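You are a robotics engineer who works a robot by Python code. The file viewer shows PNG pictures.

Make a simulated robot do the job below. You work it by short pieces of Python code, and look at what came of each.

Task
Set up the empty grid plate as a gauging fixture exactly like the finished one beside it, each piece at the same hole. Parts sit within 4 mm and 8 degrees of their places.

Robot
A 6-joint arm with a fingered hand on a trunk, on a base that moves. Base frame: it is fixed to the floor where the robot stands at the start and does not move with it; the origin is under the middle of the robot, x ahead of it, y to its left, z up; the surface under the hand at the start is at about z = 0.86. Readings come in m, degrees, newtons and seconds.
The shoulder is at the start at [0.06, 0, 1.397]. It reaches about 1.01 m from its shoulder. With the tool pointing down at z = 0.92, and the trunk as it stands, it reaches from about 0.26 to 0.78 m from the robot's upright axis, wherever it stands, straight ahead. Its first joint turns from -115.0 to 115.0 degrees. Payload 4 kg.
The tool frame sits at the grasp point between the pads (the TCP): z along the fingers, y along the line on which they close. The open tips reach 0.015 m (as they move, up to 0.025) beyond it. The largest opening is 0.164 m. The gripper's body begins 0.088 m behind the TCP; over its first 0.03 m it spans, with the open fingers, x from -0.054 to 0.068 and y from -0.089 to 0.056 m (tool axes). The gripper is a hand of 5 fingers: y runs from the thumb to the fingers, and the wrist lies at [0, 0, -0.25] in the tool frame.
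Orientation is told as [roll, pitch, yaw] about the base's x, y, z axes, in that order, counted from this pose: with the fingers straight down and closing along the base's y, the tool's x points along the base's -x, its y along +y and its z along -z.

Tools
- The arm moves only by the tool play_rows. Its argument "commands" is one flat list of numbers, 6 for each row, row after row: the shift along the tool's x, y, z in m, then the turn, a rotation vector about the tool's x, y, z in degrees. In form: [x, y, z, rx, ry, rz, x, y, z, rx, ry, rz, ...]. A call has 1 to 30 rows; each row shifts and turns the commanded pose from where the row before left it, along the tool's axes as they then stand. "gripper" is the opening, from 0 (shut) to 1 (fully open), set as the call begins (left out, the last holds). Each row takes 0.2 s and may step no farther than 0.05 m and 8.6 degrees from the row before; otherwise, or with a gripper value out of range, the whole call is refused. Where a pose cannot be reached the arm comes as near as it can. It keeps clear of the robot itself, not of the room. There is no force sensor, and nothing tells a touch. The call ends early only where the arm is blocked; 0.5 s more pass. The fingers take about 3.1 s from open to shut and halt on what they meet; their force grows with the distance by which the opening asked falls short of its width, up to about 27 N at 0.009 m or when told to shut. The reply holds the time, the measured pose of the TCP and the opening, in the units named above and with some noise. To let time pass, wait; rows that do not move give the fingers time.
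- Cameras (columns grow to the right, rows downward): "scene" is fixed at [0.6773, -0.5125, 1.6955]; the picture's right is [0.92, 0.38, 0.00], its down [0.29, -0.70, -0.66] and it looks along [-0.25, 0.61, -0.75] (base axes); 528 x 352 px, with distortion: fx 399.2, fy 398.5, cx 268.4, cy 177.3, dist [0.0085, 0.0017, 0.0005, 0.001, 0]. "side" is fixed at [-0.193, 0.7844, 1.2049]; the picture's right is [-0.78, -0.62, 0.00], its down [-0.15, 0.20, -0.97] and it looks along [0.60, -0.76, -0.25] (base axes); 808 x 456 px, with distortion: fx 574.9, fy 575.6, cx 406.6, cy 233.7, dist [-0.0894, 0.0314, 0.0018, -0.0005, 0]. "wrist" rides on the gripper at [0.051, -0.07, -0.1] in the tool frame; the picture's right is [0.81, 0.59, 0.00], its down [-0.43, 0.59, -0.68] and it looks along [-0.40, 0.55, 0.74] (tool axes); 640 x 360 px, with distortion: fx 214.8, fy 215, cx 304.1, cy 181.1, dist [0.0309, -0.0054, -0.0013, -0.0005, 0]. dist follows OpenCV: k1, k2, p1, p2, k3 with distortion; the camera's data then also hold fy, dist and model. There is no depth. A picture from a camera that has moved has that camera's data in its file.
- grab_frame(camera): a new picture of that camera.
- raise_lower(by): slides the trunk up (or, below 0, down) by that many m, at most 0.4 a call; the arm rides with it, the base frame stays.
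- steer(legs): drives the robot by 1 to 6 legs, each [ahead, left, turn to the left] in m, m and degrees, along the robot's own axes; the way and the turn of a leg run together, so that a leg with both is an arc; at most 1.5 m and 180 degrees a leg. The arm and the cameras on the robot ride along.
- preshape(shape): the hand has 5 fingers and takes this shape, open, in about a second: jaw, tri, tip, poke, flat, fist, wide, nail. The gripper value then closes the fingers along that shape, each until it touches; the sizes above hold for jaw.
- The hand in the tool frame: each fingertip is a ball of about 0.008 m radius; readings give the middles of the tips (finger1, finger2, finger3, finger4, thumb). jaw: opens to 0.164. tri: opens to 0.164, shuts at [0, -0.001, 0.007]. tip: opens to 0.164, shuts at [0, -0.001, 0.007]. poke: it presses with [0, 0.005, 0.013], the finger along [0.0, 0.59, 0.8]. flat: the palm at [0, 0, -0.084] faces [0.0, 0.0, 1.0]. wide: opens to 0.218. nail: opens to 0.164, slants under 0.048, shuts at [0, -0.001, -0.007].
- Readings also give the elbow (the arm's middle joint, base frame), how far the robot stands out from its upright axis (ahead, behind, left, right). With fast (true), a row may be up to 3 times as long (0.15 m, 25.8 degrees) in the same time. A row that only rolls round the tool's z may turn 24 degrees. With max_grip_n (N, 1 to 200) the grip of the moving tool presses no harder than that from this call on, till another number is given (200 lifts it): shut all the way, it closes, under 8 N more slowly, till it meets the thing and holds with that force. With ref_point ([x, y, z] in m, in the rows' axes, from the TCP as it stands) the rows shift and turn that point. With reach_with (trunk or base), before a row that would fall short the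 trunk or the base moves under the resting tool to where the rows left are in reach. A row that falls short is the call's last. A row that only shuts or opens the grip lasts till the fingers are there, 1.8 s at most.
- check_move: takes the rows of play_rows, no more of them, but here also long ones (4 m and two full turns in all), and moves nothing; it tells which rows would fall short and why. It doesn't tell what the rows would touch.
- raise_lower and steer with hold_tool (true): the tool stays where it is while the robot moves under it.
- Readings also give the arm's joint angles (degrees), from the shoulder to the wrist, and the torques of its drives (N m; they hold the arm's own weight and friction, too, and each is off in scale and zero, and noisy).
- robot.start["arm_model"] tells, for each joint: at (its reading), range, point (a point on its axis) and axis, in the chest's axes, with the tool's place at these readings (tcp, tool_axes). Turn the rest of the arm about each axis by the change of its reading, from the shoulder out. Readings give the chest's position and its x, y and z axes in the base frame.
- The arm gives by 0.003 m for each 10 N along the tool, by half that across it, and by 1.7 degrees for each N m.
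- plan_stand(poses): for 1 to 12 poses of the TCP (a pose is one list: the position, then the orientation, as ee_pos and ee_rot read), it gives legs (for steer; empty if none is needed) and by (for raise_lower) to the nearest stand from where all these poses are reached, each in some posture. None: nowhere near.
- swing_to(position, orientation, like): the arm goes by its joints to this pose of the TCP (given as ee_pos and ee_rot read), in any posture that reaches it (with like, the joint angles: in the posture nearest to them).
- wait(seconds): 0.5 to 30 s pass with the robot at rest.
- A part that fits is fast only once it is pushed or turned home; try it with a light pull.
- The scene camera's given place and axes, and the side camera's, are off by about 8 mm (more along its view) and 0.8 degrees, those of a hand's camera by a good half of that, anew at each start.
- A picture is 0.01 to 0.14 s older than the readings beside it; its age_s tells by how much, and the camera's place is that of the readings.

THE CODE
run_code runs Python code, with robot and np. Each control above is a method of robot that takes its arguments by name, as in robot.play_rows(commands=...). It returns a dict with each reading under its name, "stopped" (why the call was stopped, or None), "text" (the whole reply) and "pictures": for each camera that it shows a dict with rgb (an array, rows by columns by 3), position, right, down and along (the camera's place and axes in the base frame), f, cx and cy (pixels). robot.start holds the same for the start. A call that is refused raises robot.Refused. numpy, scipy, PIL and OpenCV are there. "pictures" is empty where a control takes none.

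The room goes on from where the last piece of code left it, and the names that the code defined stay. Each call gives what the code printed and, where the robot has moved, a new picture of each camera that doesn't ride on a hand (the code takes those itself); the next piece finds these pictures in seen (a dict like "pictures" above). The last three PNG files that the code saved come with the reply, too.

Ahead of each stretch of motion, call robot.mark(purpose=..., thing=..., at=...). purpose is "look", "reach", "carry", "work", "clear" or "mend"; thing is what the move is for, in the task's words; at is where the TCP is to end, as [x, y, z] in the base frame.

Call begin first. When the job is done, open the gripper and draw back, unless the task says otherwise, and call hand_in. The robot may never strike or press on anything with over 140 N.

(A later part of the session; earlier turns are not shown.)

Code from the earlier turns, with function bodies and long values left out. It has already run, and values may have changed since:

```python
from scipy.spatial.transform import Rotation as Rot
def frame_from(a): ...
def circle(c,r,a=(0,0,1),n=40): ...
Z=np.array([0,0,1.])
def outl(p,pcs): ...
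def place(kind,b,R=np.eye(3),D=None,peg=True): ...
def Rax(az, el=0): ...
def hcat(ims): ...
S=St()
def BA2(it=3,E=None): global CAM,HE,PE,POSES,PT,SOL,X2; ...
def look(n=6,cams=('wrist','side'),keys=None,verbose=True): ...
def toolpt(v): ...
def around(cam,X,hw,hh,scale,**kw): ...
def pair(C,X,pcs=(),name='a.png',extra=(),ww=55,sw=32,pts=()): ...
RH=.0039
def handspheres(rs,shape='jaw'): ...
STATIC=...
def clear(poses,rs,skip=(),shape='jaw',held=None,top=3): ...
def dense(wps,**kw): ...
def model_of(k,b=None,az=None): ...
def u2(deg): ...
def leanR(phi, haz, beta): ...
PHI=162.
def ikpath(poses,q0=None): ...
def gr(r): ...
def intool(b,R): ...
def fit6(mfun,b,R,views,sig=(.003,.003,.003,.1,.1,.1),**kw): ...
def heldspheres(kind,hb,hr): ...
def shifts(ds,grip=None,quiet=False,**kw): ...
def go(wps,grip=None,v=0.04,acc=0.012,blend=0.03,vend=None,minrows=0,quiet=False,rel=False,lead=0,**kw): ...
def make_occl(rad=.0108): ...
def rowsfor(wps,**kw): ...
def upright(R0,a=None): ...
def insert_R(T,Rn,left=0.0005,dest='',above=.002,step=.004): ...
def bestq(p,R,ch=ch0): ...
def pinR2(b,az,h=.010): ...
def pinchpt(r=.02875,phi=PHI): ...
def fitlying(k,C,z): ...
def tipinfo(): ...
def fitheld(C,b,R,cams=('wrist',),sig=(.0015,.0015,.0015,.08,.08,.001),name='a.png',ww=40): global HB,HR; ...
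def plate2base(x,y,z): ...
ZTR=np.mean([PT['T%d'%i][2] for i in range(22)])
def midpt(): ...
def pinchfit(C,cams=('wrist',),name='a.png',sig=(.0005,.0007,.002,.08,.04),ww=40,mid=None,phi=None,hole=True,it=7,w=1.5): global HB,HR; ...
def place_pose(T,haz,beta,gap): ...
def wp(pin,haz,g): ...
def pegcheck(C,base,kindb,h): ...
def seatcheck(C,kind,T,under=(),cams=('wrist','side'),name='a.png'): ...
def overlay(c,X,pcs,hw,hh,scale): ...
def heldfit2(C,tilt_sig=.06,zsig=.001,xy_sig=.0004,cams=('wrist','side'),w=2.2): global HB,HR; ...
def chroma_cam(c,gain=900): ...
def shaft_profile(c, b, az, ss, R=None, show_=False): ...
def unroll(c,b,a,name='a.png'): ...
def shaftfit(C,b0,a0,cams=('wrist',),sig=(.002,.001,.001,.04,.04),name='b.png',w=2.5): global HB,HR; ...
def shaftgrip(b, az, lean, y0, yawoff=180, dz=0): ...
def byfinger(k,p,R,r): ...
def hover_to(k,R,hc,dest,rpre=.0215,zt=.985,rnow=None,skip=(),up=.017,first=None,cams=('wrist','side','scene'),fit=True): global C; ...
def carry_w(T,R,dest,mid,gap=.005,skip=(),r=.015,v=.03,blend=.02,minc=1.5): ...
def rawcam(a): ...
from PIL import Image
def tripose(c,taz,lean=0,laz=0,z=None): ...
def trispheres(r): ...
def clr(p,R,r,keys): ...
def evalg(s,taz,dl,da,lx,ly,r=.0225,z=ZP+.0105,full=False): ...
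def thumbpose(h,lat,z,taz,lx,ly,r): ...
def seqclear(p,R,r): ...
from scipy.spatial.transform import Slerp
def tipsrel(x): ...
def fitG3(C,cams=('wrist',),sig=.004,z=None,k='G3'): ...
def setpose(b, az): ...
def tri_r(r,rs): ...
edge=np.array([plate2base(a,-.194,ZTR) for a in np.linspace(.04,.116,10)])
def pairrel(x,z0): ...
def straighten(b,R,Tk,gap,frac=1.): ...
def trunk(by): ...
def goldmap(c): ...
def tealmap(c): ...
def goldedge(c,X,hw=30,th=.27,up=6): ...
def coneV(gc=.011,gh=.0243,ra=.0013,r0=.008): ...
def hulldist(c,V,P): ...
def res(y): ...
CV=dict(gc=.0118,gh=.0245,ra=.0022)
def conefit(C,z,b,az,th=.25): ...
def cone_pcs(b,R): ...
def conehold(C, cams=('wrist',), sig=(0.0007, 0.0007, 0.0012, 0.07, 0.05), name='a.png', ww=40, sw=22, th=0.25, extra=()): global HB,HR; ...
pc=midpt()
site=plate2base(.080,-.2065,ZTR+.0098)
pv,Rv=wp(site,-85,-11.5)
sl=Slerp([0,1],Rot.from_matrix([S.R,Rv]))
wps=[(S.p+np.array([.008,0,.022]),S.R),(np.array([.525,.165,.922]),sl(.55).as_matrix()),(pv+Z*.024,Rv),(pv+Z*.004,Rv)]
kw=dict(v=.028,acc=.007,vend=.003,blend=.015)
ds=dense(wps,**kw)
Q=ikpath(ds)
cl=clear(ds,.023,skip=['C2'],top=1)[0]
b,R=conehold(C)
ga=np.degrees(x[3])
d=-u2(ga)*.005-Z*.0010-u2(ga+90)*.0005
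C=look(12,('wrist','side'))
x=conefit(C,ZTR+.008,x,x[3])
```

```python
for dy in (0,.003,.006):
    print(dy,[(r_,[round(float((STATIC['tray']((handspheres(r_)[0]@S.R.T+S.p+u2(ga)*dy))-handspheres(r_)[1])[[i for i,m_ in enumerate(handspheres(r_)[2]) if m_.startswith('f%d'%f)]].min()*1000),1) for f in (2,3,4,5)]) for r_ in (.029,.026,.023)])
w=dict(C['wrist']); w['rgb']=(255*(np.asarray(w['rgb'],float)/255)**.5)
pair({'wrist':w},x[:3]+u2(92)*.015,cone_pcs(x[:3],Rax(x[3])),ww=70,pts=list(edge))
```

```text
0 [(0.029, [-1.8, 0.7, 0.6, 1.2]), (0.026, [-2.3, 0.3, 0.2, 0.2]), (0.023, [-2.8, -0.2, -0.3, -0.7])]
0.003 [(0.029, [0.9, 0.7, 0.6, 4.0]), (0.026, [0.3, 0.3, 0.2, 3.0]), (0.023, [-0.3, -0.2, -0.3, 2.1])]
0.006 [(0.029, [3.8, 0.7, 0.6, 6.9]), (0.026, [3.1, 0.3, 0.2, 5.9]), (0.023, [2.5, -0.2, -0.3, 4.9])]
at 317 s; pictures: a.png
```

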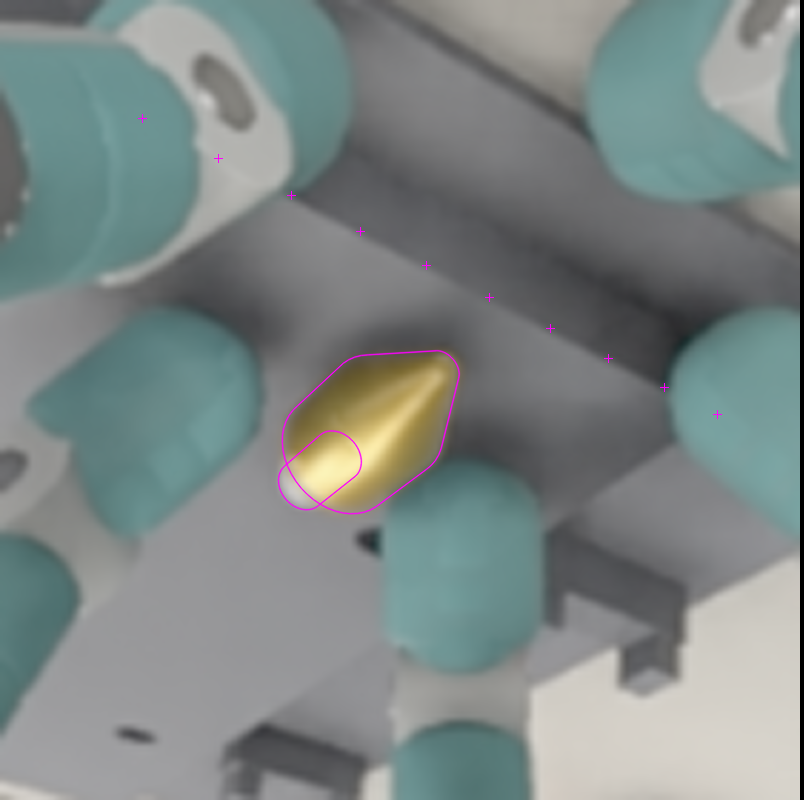

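```python
pcn=u2(PHI)*.023*.809+Z*.007; P0=toolpt(pcn); print((P0[2]-ZTR)*1000)
P1=P0+u2(ga)*.0005-u2(ga+90)*.001; P1[2]=ZTR+.0093
R1_=leanR(PHI,ga-180,-9.3)
go([(P1-R1_@pcn,R1_)],v=.002,acc=.002,minrows=2,rel=True,quiet=True)
shifts([[0,0,0]]*3,grip=gr(.023),max_grip_n=8); tipinfo()
C=look(12,('wrist','side')); x=conefit(C,ZTR+.008,x[:3]+u2(ga)*.003,x[3]); pairrel(x,ZTR)
pair(C,x[:3]+u2(92)*.008,cone_pcs(x[:3],Rax(x[3])),ww=45,sw=28,pts=[toolpt(t) for t in S.tips])
```

```text
9.414198913753168
t 319.3 stopped None | p [0.489  0.0999 0.8907] rpy [   3.28   -9.34 -105.34] | ee [0.4889, 0.0998, 0.8902] [3.2, -9.4, -105.3] | cmd-p [ 0.9  1.9 -1.8] gap 0.0297
   tips r [21.3 22.6 25.4 25.2 22.6] z [5.9 6.1 8.1 8.4 6.2] q [-18.3, 58.5, 0.0, 108.9, -32.9, 17.6, 65.2] tq [-0.13, -25.69, 0.0, -3.36, -0.33, 0.51, 0.07] chest [0.0021, 0.0028, 1.3715]
r [21.3 22.6 25.4 25.2 22.6] daz [-1.  1.  2.  0. -0.] sep34 29.2 mid [-19.7   6.1   8.2]
holes 13 / 13 corr [-0.2  0.1 -0.2  0.3  1.8  1.7] sd [0.09 0.11 0.16] -> p [0.4888 0.1    0.8905] [   3.17   -9.35 -105.23] cmd-p [ 1.   1.8 -1.6]
cone [0.4906 0.0687] 93.8 -0.61 66 0.29
f3 h, lat, z [  9.1 -14.4  10. ]
f4 h, lat, z [10.1 14.8  9.6]
pinch h, lat, z [ 7.3 -0.  11.8]
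at 320 s; pictures: scene, side, a.png
```

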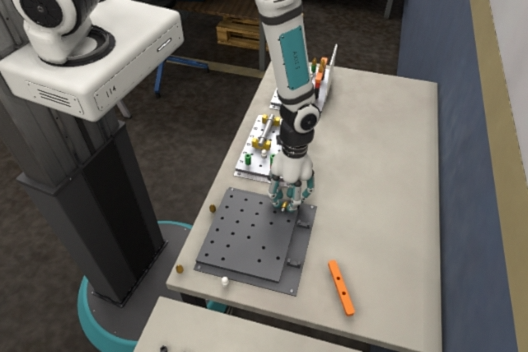

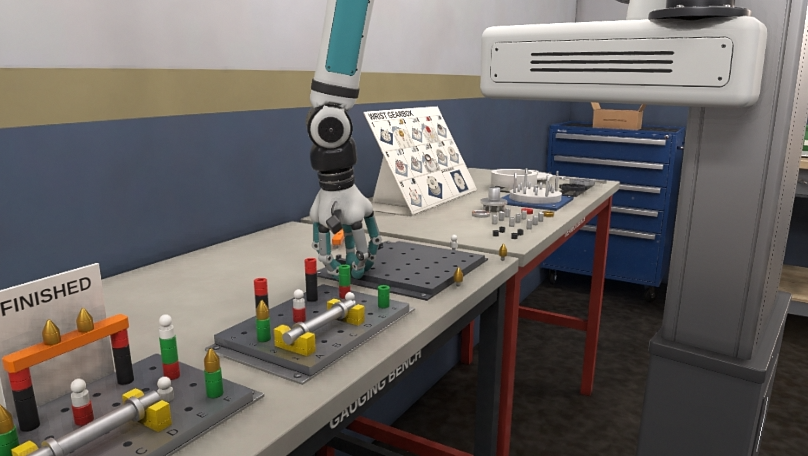

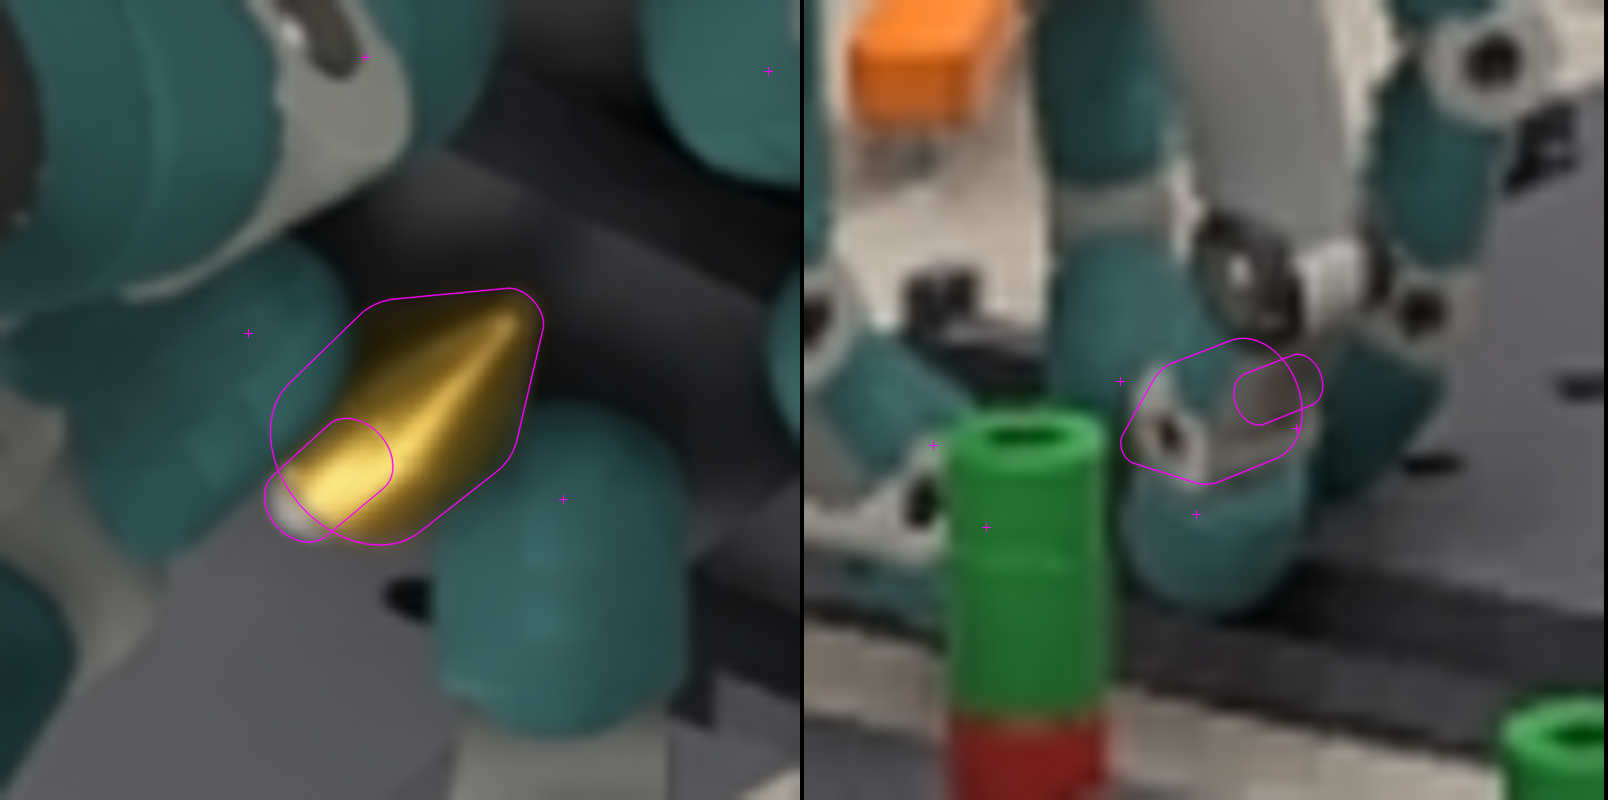

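```python
HB,HR=intool(x[:3],Rax(x[3])); TF1=PT['PF1']+Z*.030
robot.mark(purpose='carry',thing='brass cone onto the green standoff at F1',at=[0.339,0.176,0.94])
shifts([[0,0,.002],[0,0,.004],[0,0,.007]]); tipinfo()
HB=HB-u2(PHI)*.0015-Z*.001
C=look(12,('wrist','side')); b,R=conehold(C)
for haz in (-95,-90,-85,-80,-75):
    pp,RP_=place_pose(TF1,haz,80.2,-.0085); Q=ikpath([(pp+Z*.015,RP_),(pp,RP_)],q0=np.array([10,80,105,77,78,-75.])); print(haz,pp.round(3),(RP_@HR[:,2]).round(3),Q.round(1),clear([(pp,RP_)],.023,skip=['C2'],top=4),clear([(pp,RP_)],.036,skip=['C2'],top=2))
```

```text
t 320.7 stopped None | p [0.489  0.099  0.9025] rpy [   3.19   -9.2  -105.29] | ee [0.4888, 0.0997, 0.9018] [3.2, -9.2, -105.2] | cmd-p [ 1.   2.7 -0.7] gap 0.0301
   tips r [21.3 24.1 22.7 23.2 23.4] z [5.9 7.3 6.3 6.8 6.9] q [-18.3, 56.5, 0.0, 110.2, -31.5, 18.2, 63.7] tq [0.36, -26.28, -0.26, -4.6, -0.35, 0.48, -0.03] chest [0.0023, 0.0027, 1.3714]
r [21.3 24.1 22.7 23.2 23.4] daz [-1. -0. -2.  2. -0.] sep34 28.2 mid [-17.2   5.5   6.6]
holes 13 / 13 corr [-0.4  0.2  0.4 -1.1  1.6  0.7] sd [0.1  0.11 0.17] -> p [0.4886 0.0992 0.9029] [   3.12   -9.28 -105.23] cmd-p [ 1.4  2.5 -1. ]
cone shift [-0.15 -0.3   0.81] [-1.5 -1.7] dil [-1.16] [65] | rel -8.4 lat -1.0 h 9.9 fwd 2.4 world [-0.035  0.999 -0.025]
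-95 [0.338 0.175 0.937] [0.002 0.025 1.   ] [[ 15.6  80.6 117.4  83.   77.4 -91.2   0. ]
 [ 15.6  83.1 115.1  83.   77.4 -91.3   0. ]] [(1.1, 'G2', 'f4.2', 0), (16.5, 'plate', 'f4.1', 0), (20.6, 'tray', 'palm', 0), (27.9, 'flange', 'f4.0', 0)] [(3.6, 'G2', 'f4.2', 0), (9.6, 'plate', 'f4.2', 0)]
-90 [0.339 0.175 0.937] [0.    0.025 1.   ] [[ 14.6  79.9 115.   78.4  76.8 -87.8   0. ]
 [ 14.6  82.4 112.6  78.4  76.8 -87.9   0. ]] [(1.1, 'G2', 'f4.2', 0), (16.5, 'plate', 'f4.1', 0), (20.4, 'tray', 'palm', 0), (26.9, 'flange', 'f4.0', 0)] [(3.6, 'G2', 'f4.2', 0), (9.4, 'plate', 'f4.2', 0)]
-85 [0.339 0.175 0.937] [-0.002  0.025  1.   ] [[ 13.4  79.5 112.4  74.   76.7 -84.6   0. ]
 [ 13.4  81.9 110.1  74.   76.6 -84.7   0. ]] [(1.1, 'G2', 'f4.2', 0), (17.1, 'plate', 'f4.1', 0), (20.4, 'tray', 'palm', 0), (26.5, 'flange', 'f4.0', 0)] [(3.6, 'G2', 'f4.2', 0), (9.1, 'plate', 'f4.2', 0)]
-80 [0.34  0.175 0.937] [-0.004  0.025  1.   ] [[ 12.   79.2 109.8  69.7  77.  -81.5   0. ]
 [ 12.   81.6 107.5  69.7  76.9 -81.6   0. ]] [(1.1, 'G2', 'f4.2', 0), (17.4, 'plate', 'f4.1', 0), (20.4, 'tray', 'palm', 0), (26.1, 'G3', 'f2.2', 0)] [(3.6, 'G2', 'f4.2', 0), (9.0, 'plate', 'f4.1', 0)]
-75 [0.34  0.175 0.937] [-0.006  0.024  1.   ] [[ 10.5  79.1 107.   65.5  77.6 -78.6   0. ]
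 [ 10.5  81.5 104.7  65.6  77.6 -78.8   0. ]] [(1.1, 'G2', 'f4.2', 0), (17.4, 'plate', 'f3.1', 0), (20.4, 'tray', 'palm', 0), (25.0, 'G3', 'f2.2', 0)] [(3.6, 'G2', 'f4.2', 0), (9.0, 'plate', 'f4.2', 0)]
at 321 s; pictures: scene, side, a.png
```

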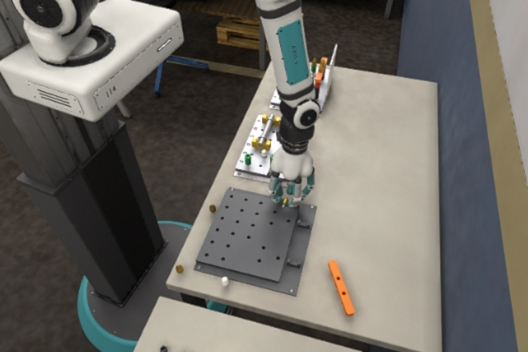

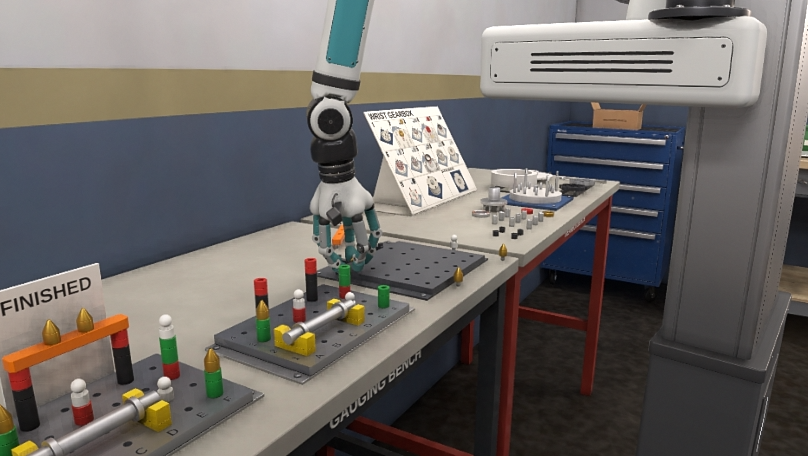

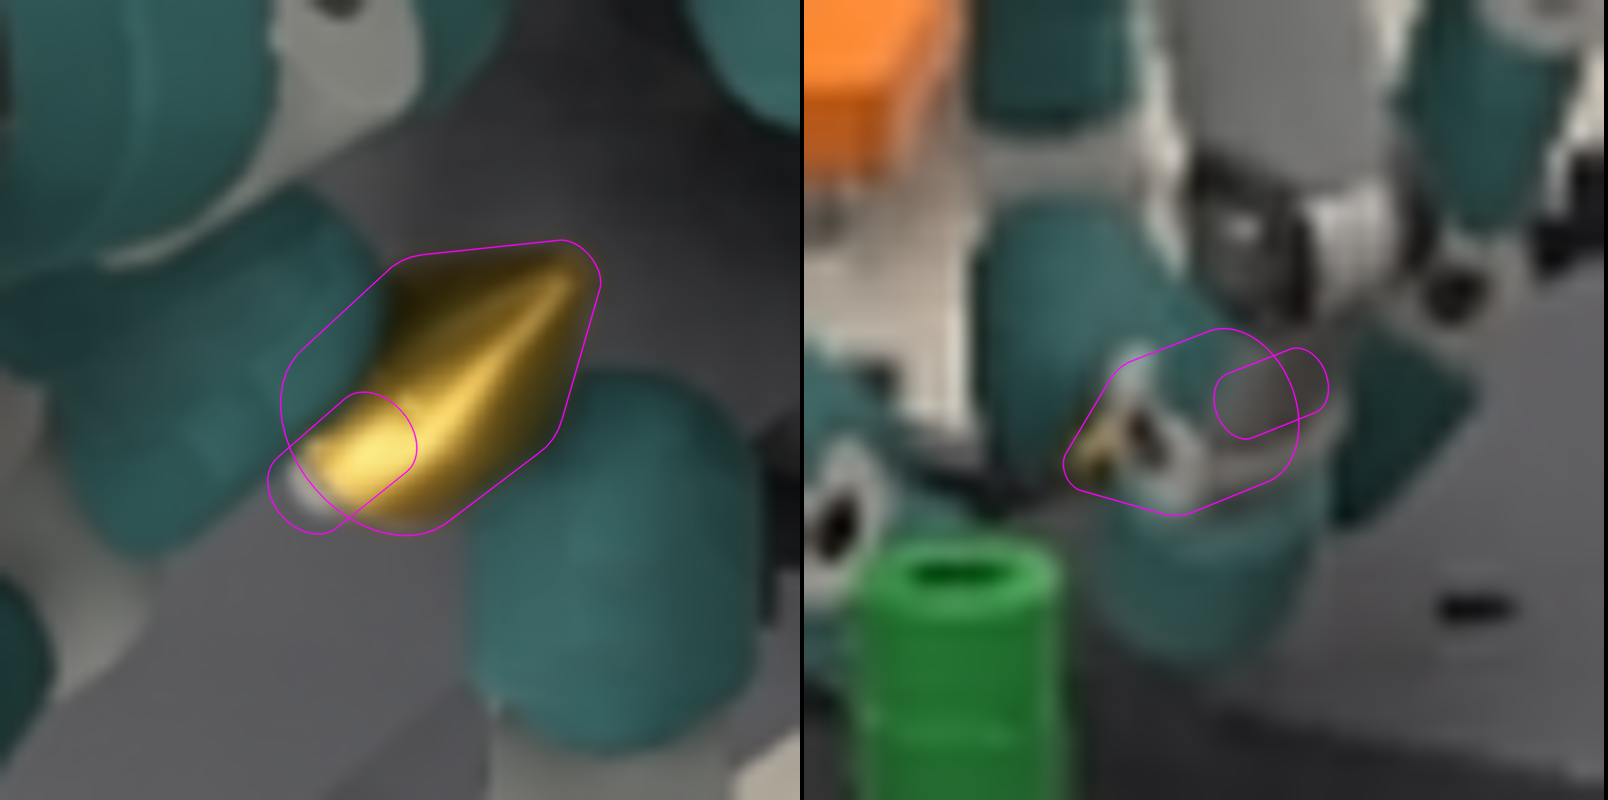

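```python
print(S.p.round(4))
pp,RP_=place_pose(TF1,-85,80.5,.007)
sl=Slerp([0,1],Rot.from_matrix([S.R,RP_]))
wps=[(S.p+np.array([-.004,-.002,.02]),sl(.06).as_matrix()),(np.array([.40,.105,.962]),sl(.6).as_matrix()),(pp+np.array([.002,-.004,.016]),RP_),(pp,RP_)]; kw=dict(v=.026,acc=.006,vend=.003,blend=.02)
ds=dense(wps,**kw); Hh=heldspheres('gold',HB,HR)
cl=clear(ds,.023,skip=['C2'],held=Hh,top=6); print(cl)
Q=ikpath(ds); print(Q[::12].round(1),Q[-1].round(1),Q[:,-1].max())
rows,_=rowsfor(wps,**kw); t_=robot.check_move(commands=rows[:180])['text']; print(len(rows)//6,t_[:60])
assert cl[0][0]>3 and t_.startswith('every row')
go(wps,**kw); tipinfo()
C=look(12,('wrist','side')); b,R=conehold(C,cams=('wrist','side'),sig=(.001,.001,.0012,.07,.06),extra=place('green',PT['PF1']),ww=30,sw=20)
print(((b-R[:,2]*.0095-TF1)*1000).round(2))
```

```text
[0.4886 0.0992 0.9029]
[(6.9, 'G2', 'held', 67), (11.0, 'tray', 'f2.2', 0), (20.8, 'traybase', 'f1.2', 0), (22.7, 'bench', 'f1.2', 0), (26.5, 'cradle1', 'f3.2', 0), (31.9, 'plate', 'f4.1', 67)]
[[-18.1  56.3 110.2 -30.3  18.3  62.3   0. ]
 [-12.2  50.9 116.6   8.   12.3  19.    0. ]
 [  0.5  49.7 123.4  71.2  26.  -56.2   0. ]
 [ 12.   56.5 123.3  73.6  48.  -72.2   0. ]
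 [ 14.7  69.8 118.   73.4  67.8 -80.7   0. ]
 [ 13.8  78.3 113.3  73.4  77.  -84.3   0. ]] [ 13.5  79.6 112.3  73.8  77.  -84.6   0. ] 1.4797446120405566e-11
17 every row is in reach
fingertips at the last pose, as now be
t 324.9 stopped None | p [0.3394 0.1745 0.95  ] rpy [ -60.84   70.64 -147.15] | ee [0.3395, 0.1754, 0.9497] [-60.8, 70.6, -147.1] | cmd-p [0.9 3.  1.7] gap 0.0301
   tips r [21.3 24.1 23.6 23.  23.4] z [5.9 7.3 7.1 7.8 6.9] q [13.4, 80.0, 0.0, 112.0, 73.8, 77.2, -84.8] tq [0.28, -23.72, 0.01, 1.9, -0.64, 1.86, 0.18] chest [0.0027, 0.001, 1.3706]
r [21.3 24.1 23.6 23.  23.4] daz [-1. -0. -0. -0. -0.] sep34 27.4 mid [-17.8   6.    7.4]
holes 3 / 3 corr [ 0.4  0.1  1.   0.6 -1.4 -1.4] sd [0.25 0.26 0.4 ] -> p [0.3398 0.1746 0.9509] [ -60.8    70.72 -147.19] cmd-p [0.4 2.9 0.7]
cone shift [-0.92 -3.38  4.89] [-31.4  -0.9] dil [4.49 0.98] [171, 19] | rel 20.4 lat -1.7 h 1.9 fwd 1.9 world [-0.03   0.493  0.869]
[ 1.46 -4.58 12.68]
at 325 s; pictures: scene, side, a.png
```

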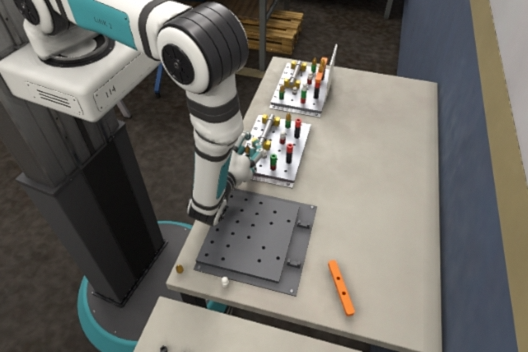

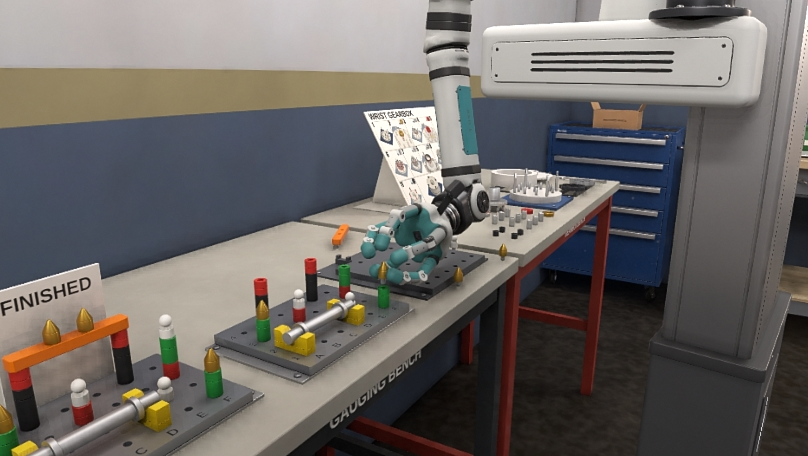

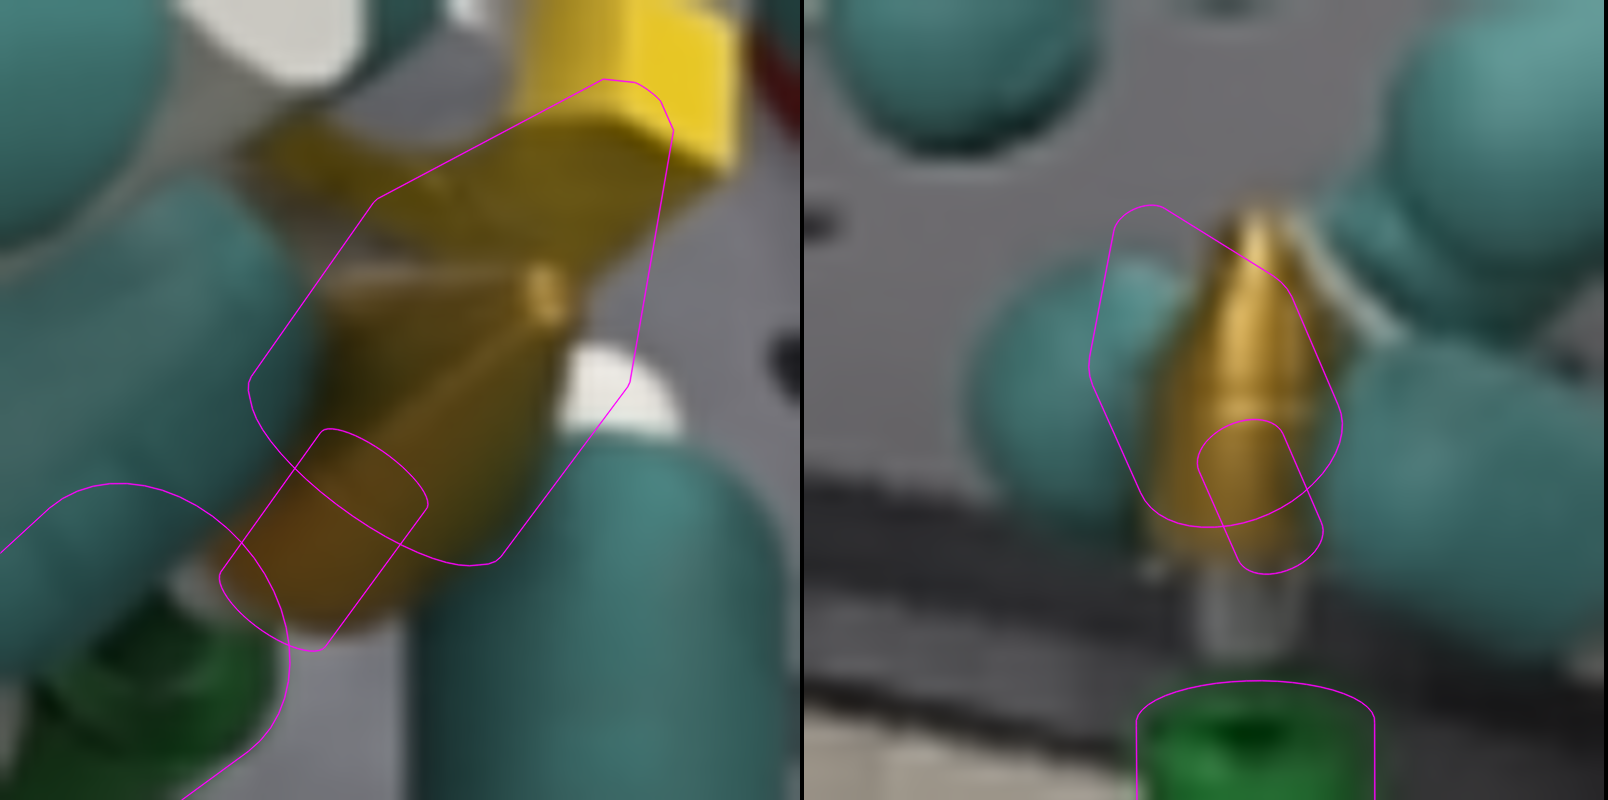

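```python
rl=np.radians(-9.5); a=-u2(PHI)*np.cos(rl)+Z*np.sin(rl)+u2(PHI+90)*np.radians(-1); a/=np.linalg.norm(a)
HB=RP_.T@(TF1+Z*.007-pp)+a*.0095; HR=np.array(frame_from(a)).T
_ge=goldedge if '_ge' not in globals() else _ge
def goldedge(c,X,hw=30,th=.27,up=6):
    P,fr=_ge(c,X,hw,th,up)
    # drop points with a V-block or the seated cone behind them, and points far from the expected outline
    for k in ('V1','V2'):
        V=np.concatenate([v for _,v in model_of(k)])
        if ((V-c['position'])@np.asarray(c['along'])).min()>.02: fr=fr&(hulldist(c,V,P)>1.5)
    b,R=toolpt(HB),S.R@HR; fr=fr&(np.abs(hulldist(c,coneV(**CV)@R.T+b,P))<3.5)
    return P,fr
C=look(16,('wrist','side'))
for it in range(2): b,R=conehold(C,cams=('wrist','side'),sig=(.001,.001,.0012,.06,.05),extra=place('green',PT['PF1']),ww=30,sw=20,th=.22)
print(((b-R[:,2]*.0095-TF1)*1000).round(2),np.degrees(R[:2,2]).round(1))
def gam(c,g=.55): w=dict(c); w['rgb']=255*(np.asarray(c['rgb'],float)/255)**g; return w
def conepic(C,b,R,Tk,under,name='a.png'):
    pcs=cone_pcs(b,R)+list(under); X=Tk+Z*.012; ims=[]
    for c,h in (('wrist',27),('side',18)): ims.append(around(gam(C[c]),X,h,h,850/(2*h),lines=outl(C[c],pcs)+[circle(Tk,RH)],pts=[b-R[:,2]*.0095,b+R[:,2]*.0235]))
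    Image.fromarray(hcat(ims)).save(name)
conepic(C,b,R,TF1,place('green',PT['PF1'],peg=False))
```

```text
holes 3 / 3 corr [ 0.4  0.1  1.   0.6 -1.4 -1.5] sd [0.25 0.26 0.4 ] -> p [0.3398 0.1746 0.9509] [ -60.79   70.72 -147.19] cmd-p [0.4 2.9 0.7]
cone shift [ 0.6  -0.51 -0.25] [0.5 0.1] dil [-0.89 -0.27] [27, 17] | rel -9.9 lat -0.9 h 9.3 fwd 2.1 world [-0.001 -0.012  1.   ]
cone shift [ 0.03 -0.09 -0.03] [0.3 0.1] dil [-0.8  -0.27] [27, 17] | rel -10.3 lat -0.8 h 9.3 fwd 2.2 world [-0.002 -0.018  1.   ]
[-0.27  0.55  5.42] [-0.1 -1. ]
at 325 s; pictures: a.png
```

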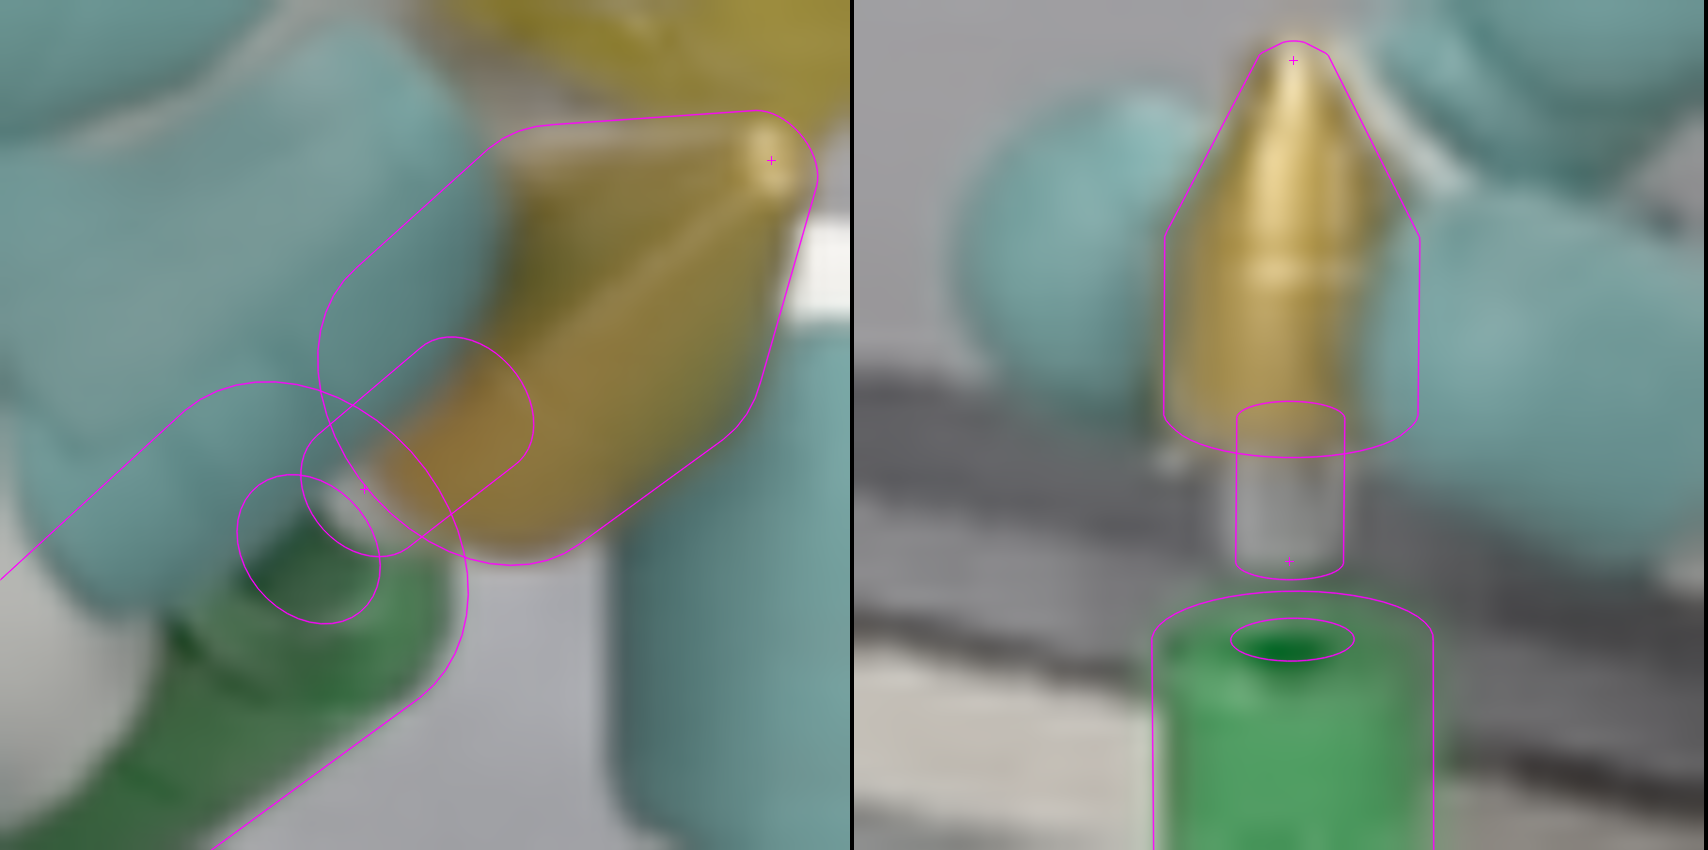

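```python
def lowerfit(C,kind,base,h,cams=('wrist','side')):
    bk,Rk,inf=fit6(lambda b,R:place(kind,b,R),base,np.eye(3),[C[c] for c in cams],sig=(.0005,.0005,.0001,.004,.004,.001),w=1.6,it=7,step=.6,teal_ok=False,occl=make_occl(),minc=12)
    Tk=bk+Rk[:,2]*h; print('lower top',((Tk-base-Z*h)*1000).round(2),inf['n'],np.round(inf['dil'],2)); return bk,Rk,Tk
bk,Rk,Tk=lowerfit(C,'green',PT['PF1'],.03)
print('tip-hole',((b-R[:,2]*.0095-Tk)*1000).round(2))
conepic(C,b,R,Tk,place('green',bk,Rk,peg=False))
```

```text
lower top [-0.19  0.22 -0.9 ] [69, 107] [-0.03 -0.14]
tip-hole [-0.08  0.33  6.32]
at 325 s; pictures: a.png
```

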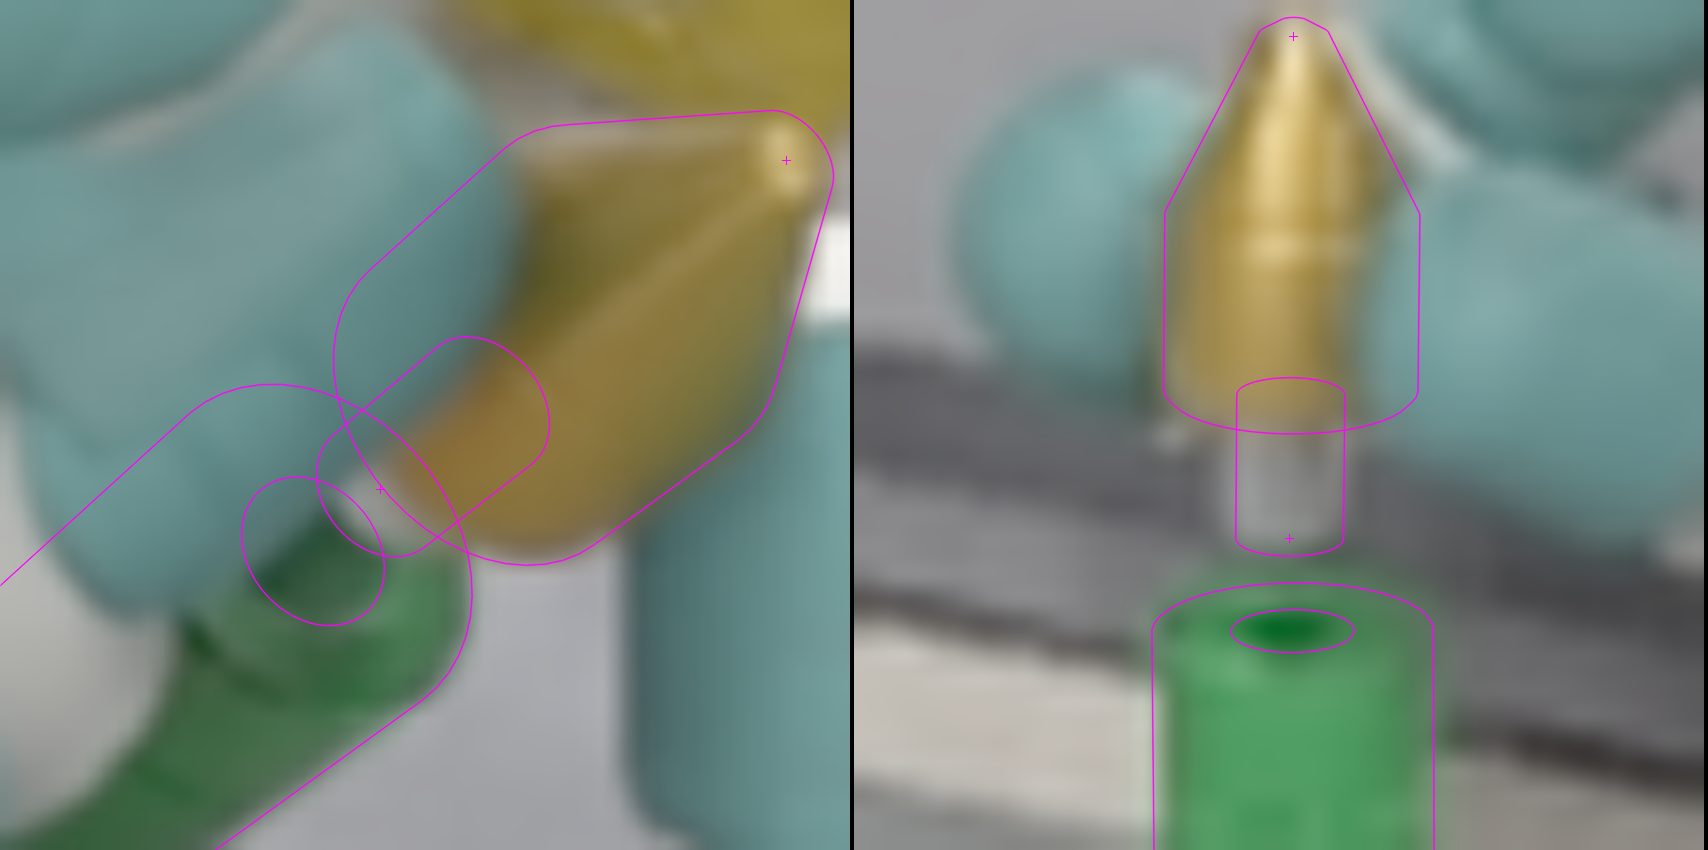

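```python
robot.mark(purpose='work',thing='seat the brass cone in the green standoff at F1',at=[float(a) for a in S.p-Z*.014])
trunk(-.004); tipinfo()
def conestep():
    C=look(14,('wrist','side'))
    b,R=conehold(C,cams=('wrist','side'),sig=(.0006,.0006,.0008,.04,.04),name=None,th=.22)
    bk,Rk,Tk=lowerfit(C,'green',PT['PF1'],.03); tip=b-R[:,2]*.0095
    print('tip-hole',((tip-Tk)*1000).round(2),'tip-nominal',((tip-TF1)*1000).round(2),np.degrees(R[:2,2]).round(1))
    conepic(C,b,R,Tk,place('green',bk,Rk,peg=False)); return C,b,R,Tk
C,b,R,Tk=conestep()
```

```text
t 325.7 stopped None | p [0.3384 0.175  0.9463] rpy [ -60.74   70.68 -147.07] | ee [0.3384, 0.1756, 0.9456] [-60.7, 70.7, -147.0] | cmd-p [1.9 2.5 1.3] gap 0.0295
   tips r [21.3 24.1 22.8 23.  23.4] z [5.9 7.3 6.8 7.8 6.9] q [13.4, 79.8, 0.0, 112.2, 73.9, 77.1, -84.8] tq [-0.06, -23.2, 0.18, 1.51, -0.56, 1.98, 0.11] chest [0.0026, 0.0013, 1.3663]
r [21.3 24.1 22.8 23.  23.4] daz [-1. -0. -0. -0. -0.] sep34 27.0 mid [-17.6   5.7   7.3]
holes 3 / 3 corr [ 1.6 -0.3  0.3  0.  -0.8 -0.9] sd [0.33 0.22 0.26] -> p [0.3399 0.1747 0.9466] [ -60.67   70.72 -147.06] cmd-p [0.3 2.8 1. ]
cone shift [0.03 0.21 0.55] [0.5 1.6] dil [-0.97 -0.22] [32, 20] | rel -10.7 lat 0.8 h 9.1 fwd 2.0 world [-0.03  -0.028  0.999]
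lower top [-0.28  0.35 -0.92] [66, 106] [ 0.18 -0.15]
tip-hole [0.59 0.17 2.59] tip-nominal [0.3  0.52 1.67] [-1.7 -1.6]
at 326 s; pictures: scene, side, a.png
```

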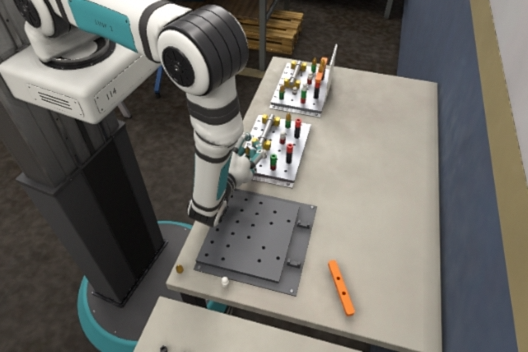

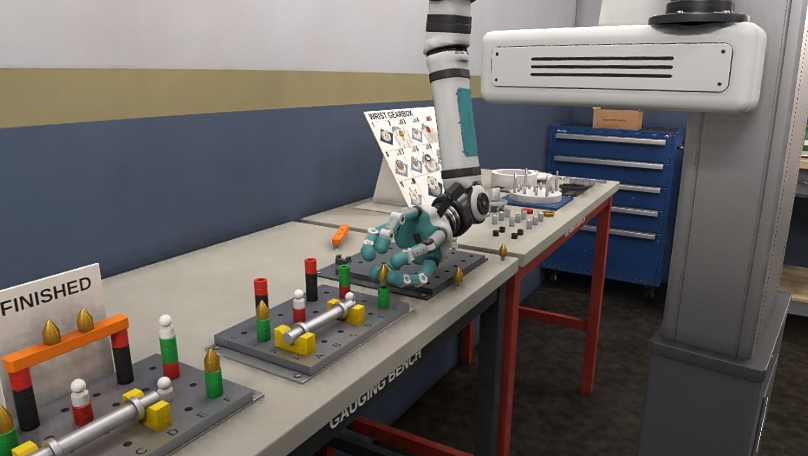

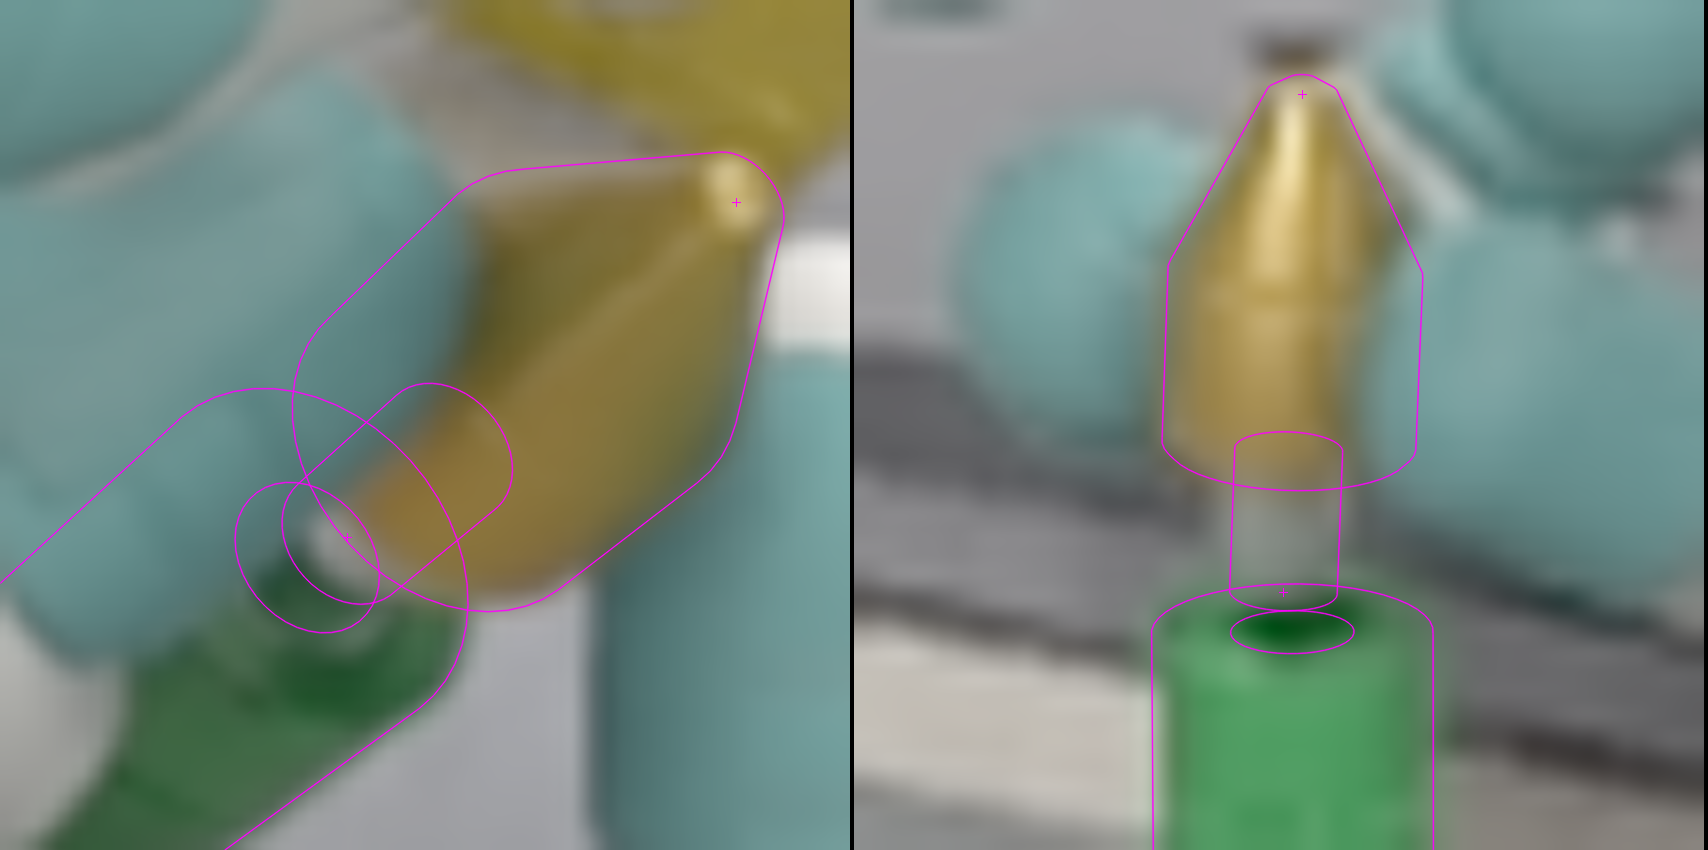

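```python
shifts([[-.0004,-.0003,-.0012]]); tipinfo()
C,b,R,Tk=conestep()
```

```text
t 326.3 stopped None | p [0.3392 0.1746 0.9452] rpy [ -60.85   70.63 -147.25] | ee [0.3391, 0.1749, 0.9448] [-60.7, 70.6, -147.1] | cmd-p [0.6 2.6 1.2] gap 0.0295
   tips r [21.3 24.1 22.8 23.  23.4] z [5.9 7.3 6.8 7.8 6.9] q [13.4, 80.0, 0.0, 112.0, 73.9, 77.1, -84.8] tq [-0.06, -23.01, -0.21, 1.25, -0.55, 2.03, 0.13] chest [0.0027, 0.0012, 1.3663]
r [21.3 24.1 22.8 23.  23.4] daz [-1. -0. -0. -0. -0.] sep34 27.0 mid [-17.6   5.7   7.3]
holes 3 / 3 corr [ 0.7  0.1  0.5 -0.2 -1.9  0.3] sd [0.33 0.22 0.27] -> p [0.3399 0.1747 0.9457] [ -60.65   70.71 -147.04] cmd-p [-0.1  2.5  0.8]
cone shift [-0.06 -0.01  0.01] [0.2 0.2] dil [-0.95 -0.26] [34, 16] | rel -11.0 lat 1.1 h 9.1 fwd 2.0 world [-0.034 -0.032  0.999]
lower top [-0.33  0.37 -1.06] [65, 99] [ 0.2  -0.18]
tip-hole [0.77 0.29 1.8 ] tip-nominal [0.44 0.66 0.74] [-1.9 -1.8]
at 326 s; pictures: scene, side, a.png
```

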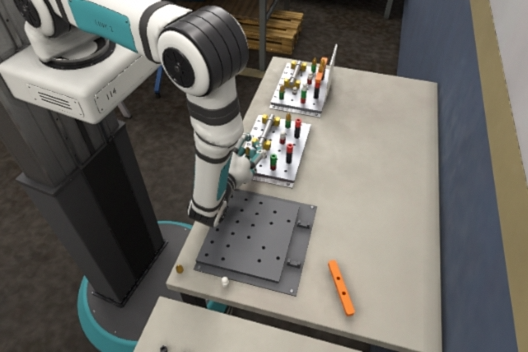

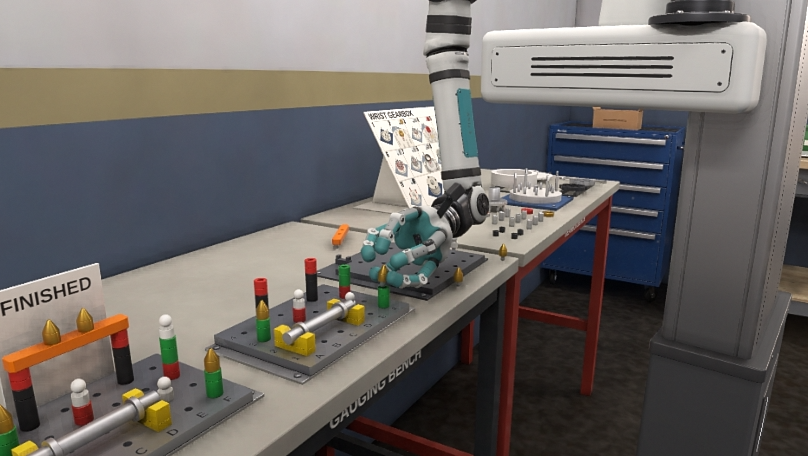

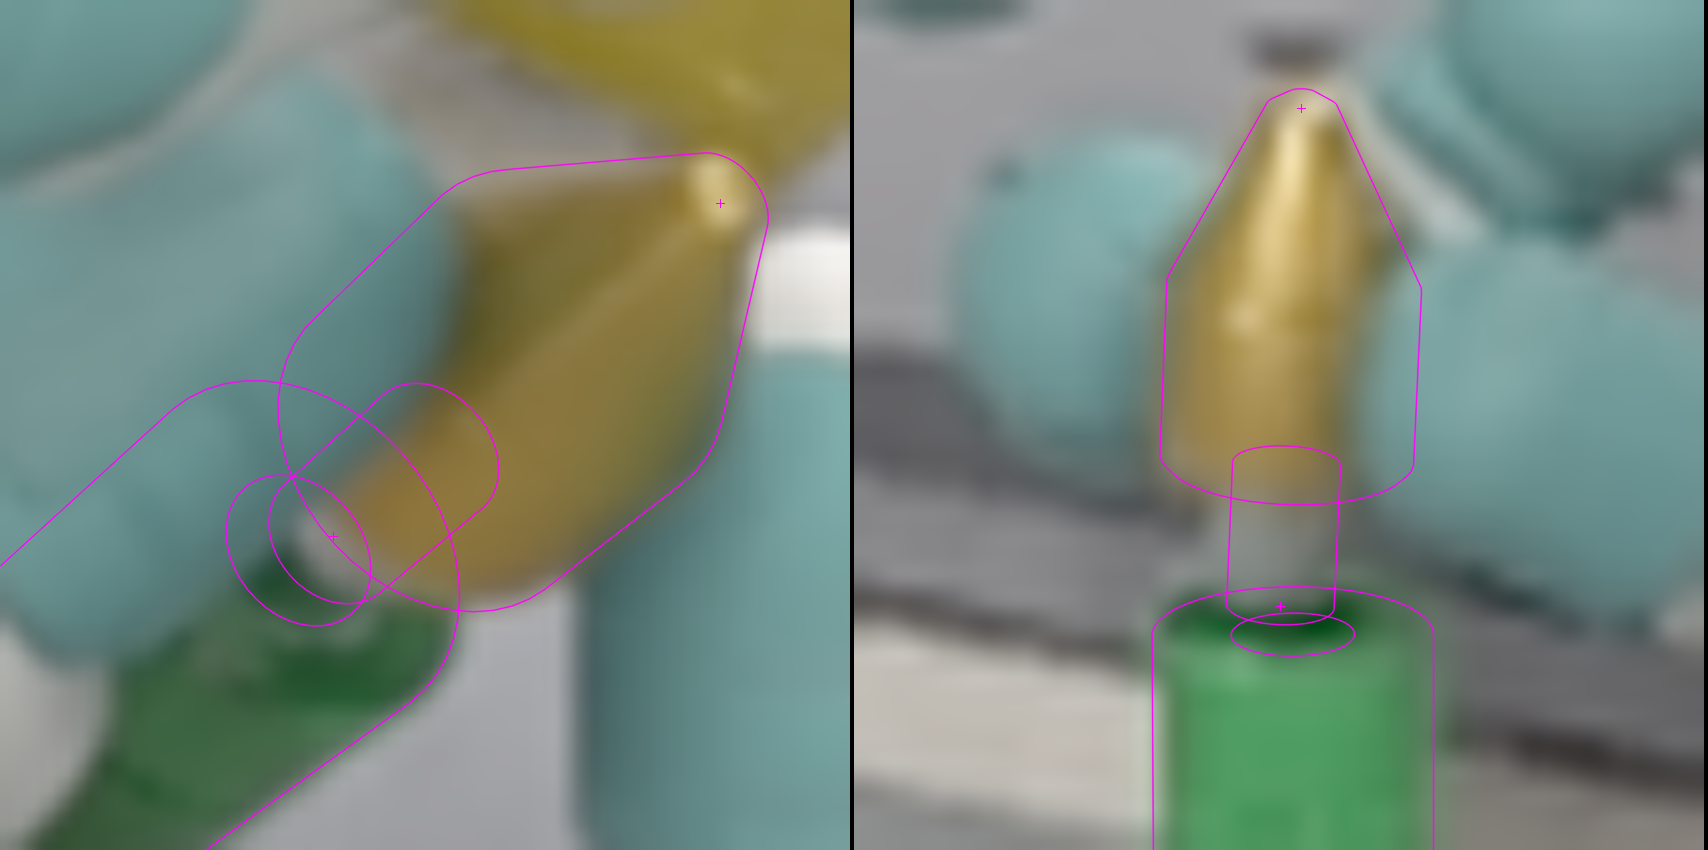

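```python
shifts([[-.0007,-.0004,0]]); tipinfo()
C,b,R,Tk=conestep()
```

```text
t 326.7 stopped None | p [0.3381 0.1747 0.9454] rpy [ -60.7    70.61 -147.11] | ee [0.3382, 0.1751, 0.9449] [-60.7, 70.6, -147.1] | cmd-p [1.  2.1 1. ] gap 0.0295
   tips r [21.3 24.1 22.8 23.  23.4] z [5.9 7.3 6.8 7.8 6.9] q [13.5, 80.0, 0.0, 112.1, 73.8, 77.1, -84.9] tq [0.56, -24.03, -0.3, 1.74, -0.54, 1.86, 0.03] chest [0.0027, 0.0012, 1.3663]
r [21.3 24.1 22.8 23.  23.4] daz [-1. -0. -0. -0. -0.] sep34 27.0 mid [-17.6   5.7   7.3]
holes 3 / 3 corr [ 0.9  0.   0.4 -0.  -1.2 -0.3] sd [0.31 0.2  0.26] -> p [0.339  0.1747 0.9459] [ -60.58   70.67 -147.01] cmd-p [0.1 2.1 0.6]
cone shift [-0.03  0.06 -0.02] [0.1 0.1] dil [-0.9  -0.27] [32, 17] | rel -11.0 lat 1.1 h 9.1 fwd 1.9 world [-0.034 -0.032  0.999]
lower top [-0.3   0.37 -0.93] [68, 107] [ 0.12 -0.17]
tip-hole [-0.16  0.18  1.82] tip-nominal [-0.47  0.55  0.9 ] [-2.  -1.9]
at 327 s; pictures: scene, side, a.png
```

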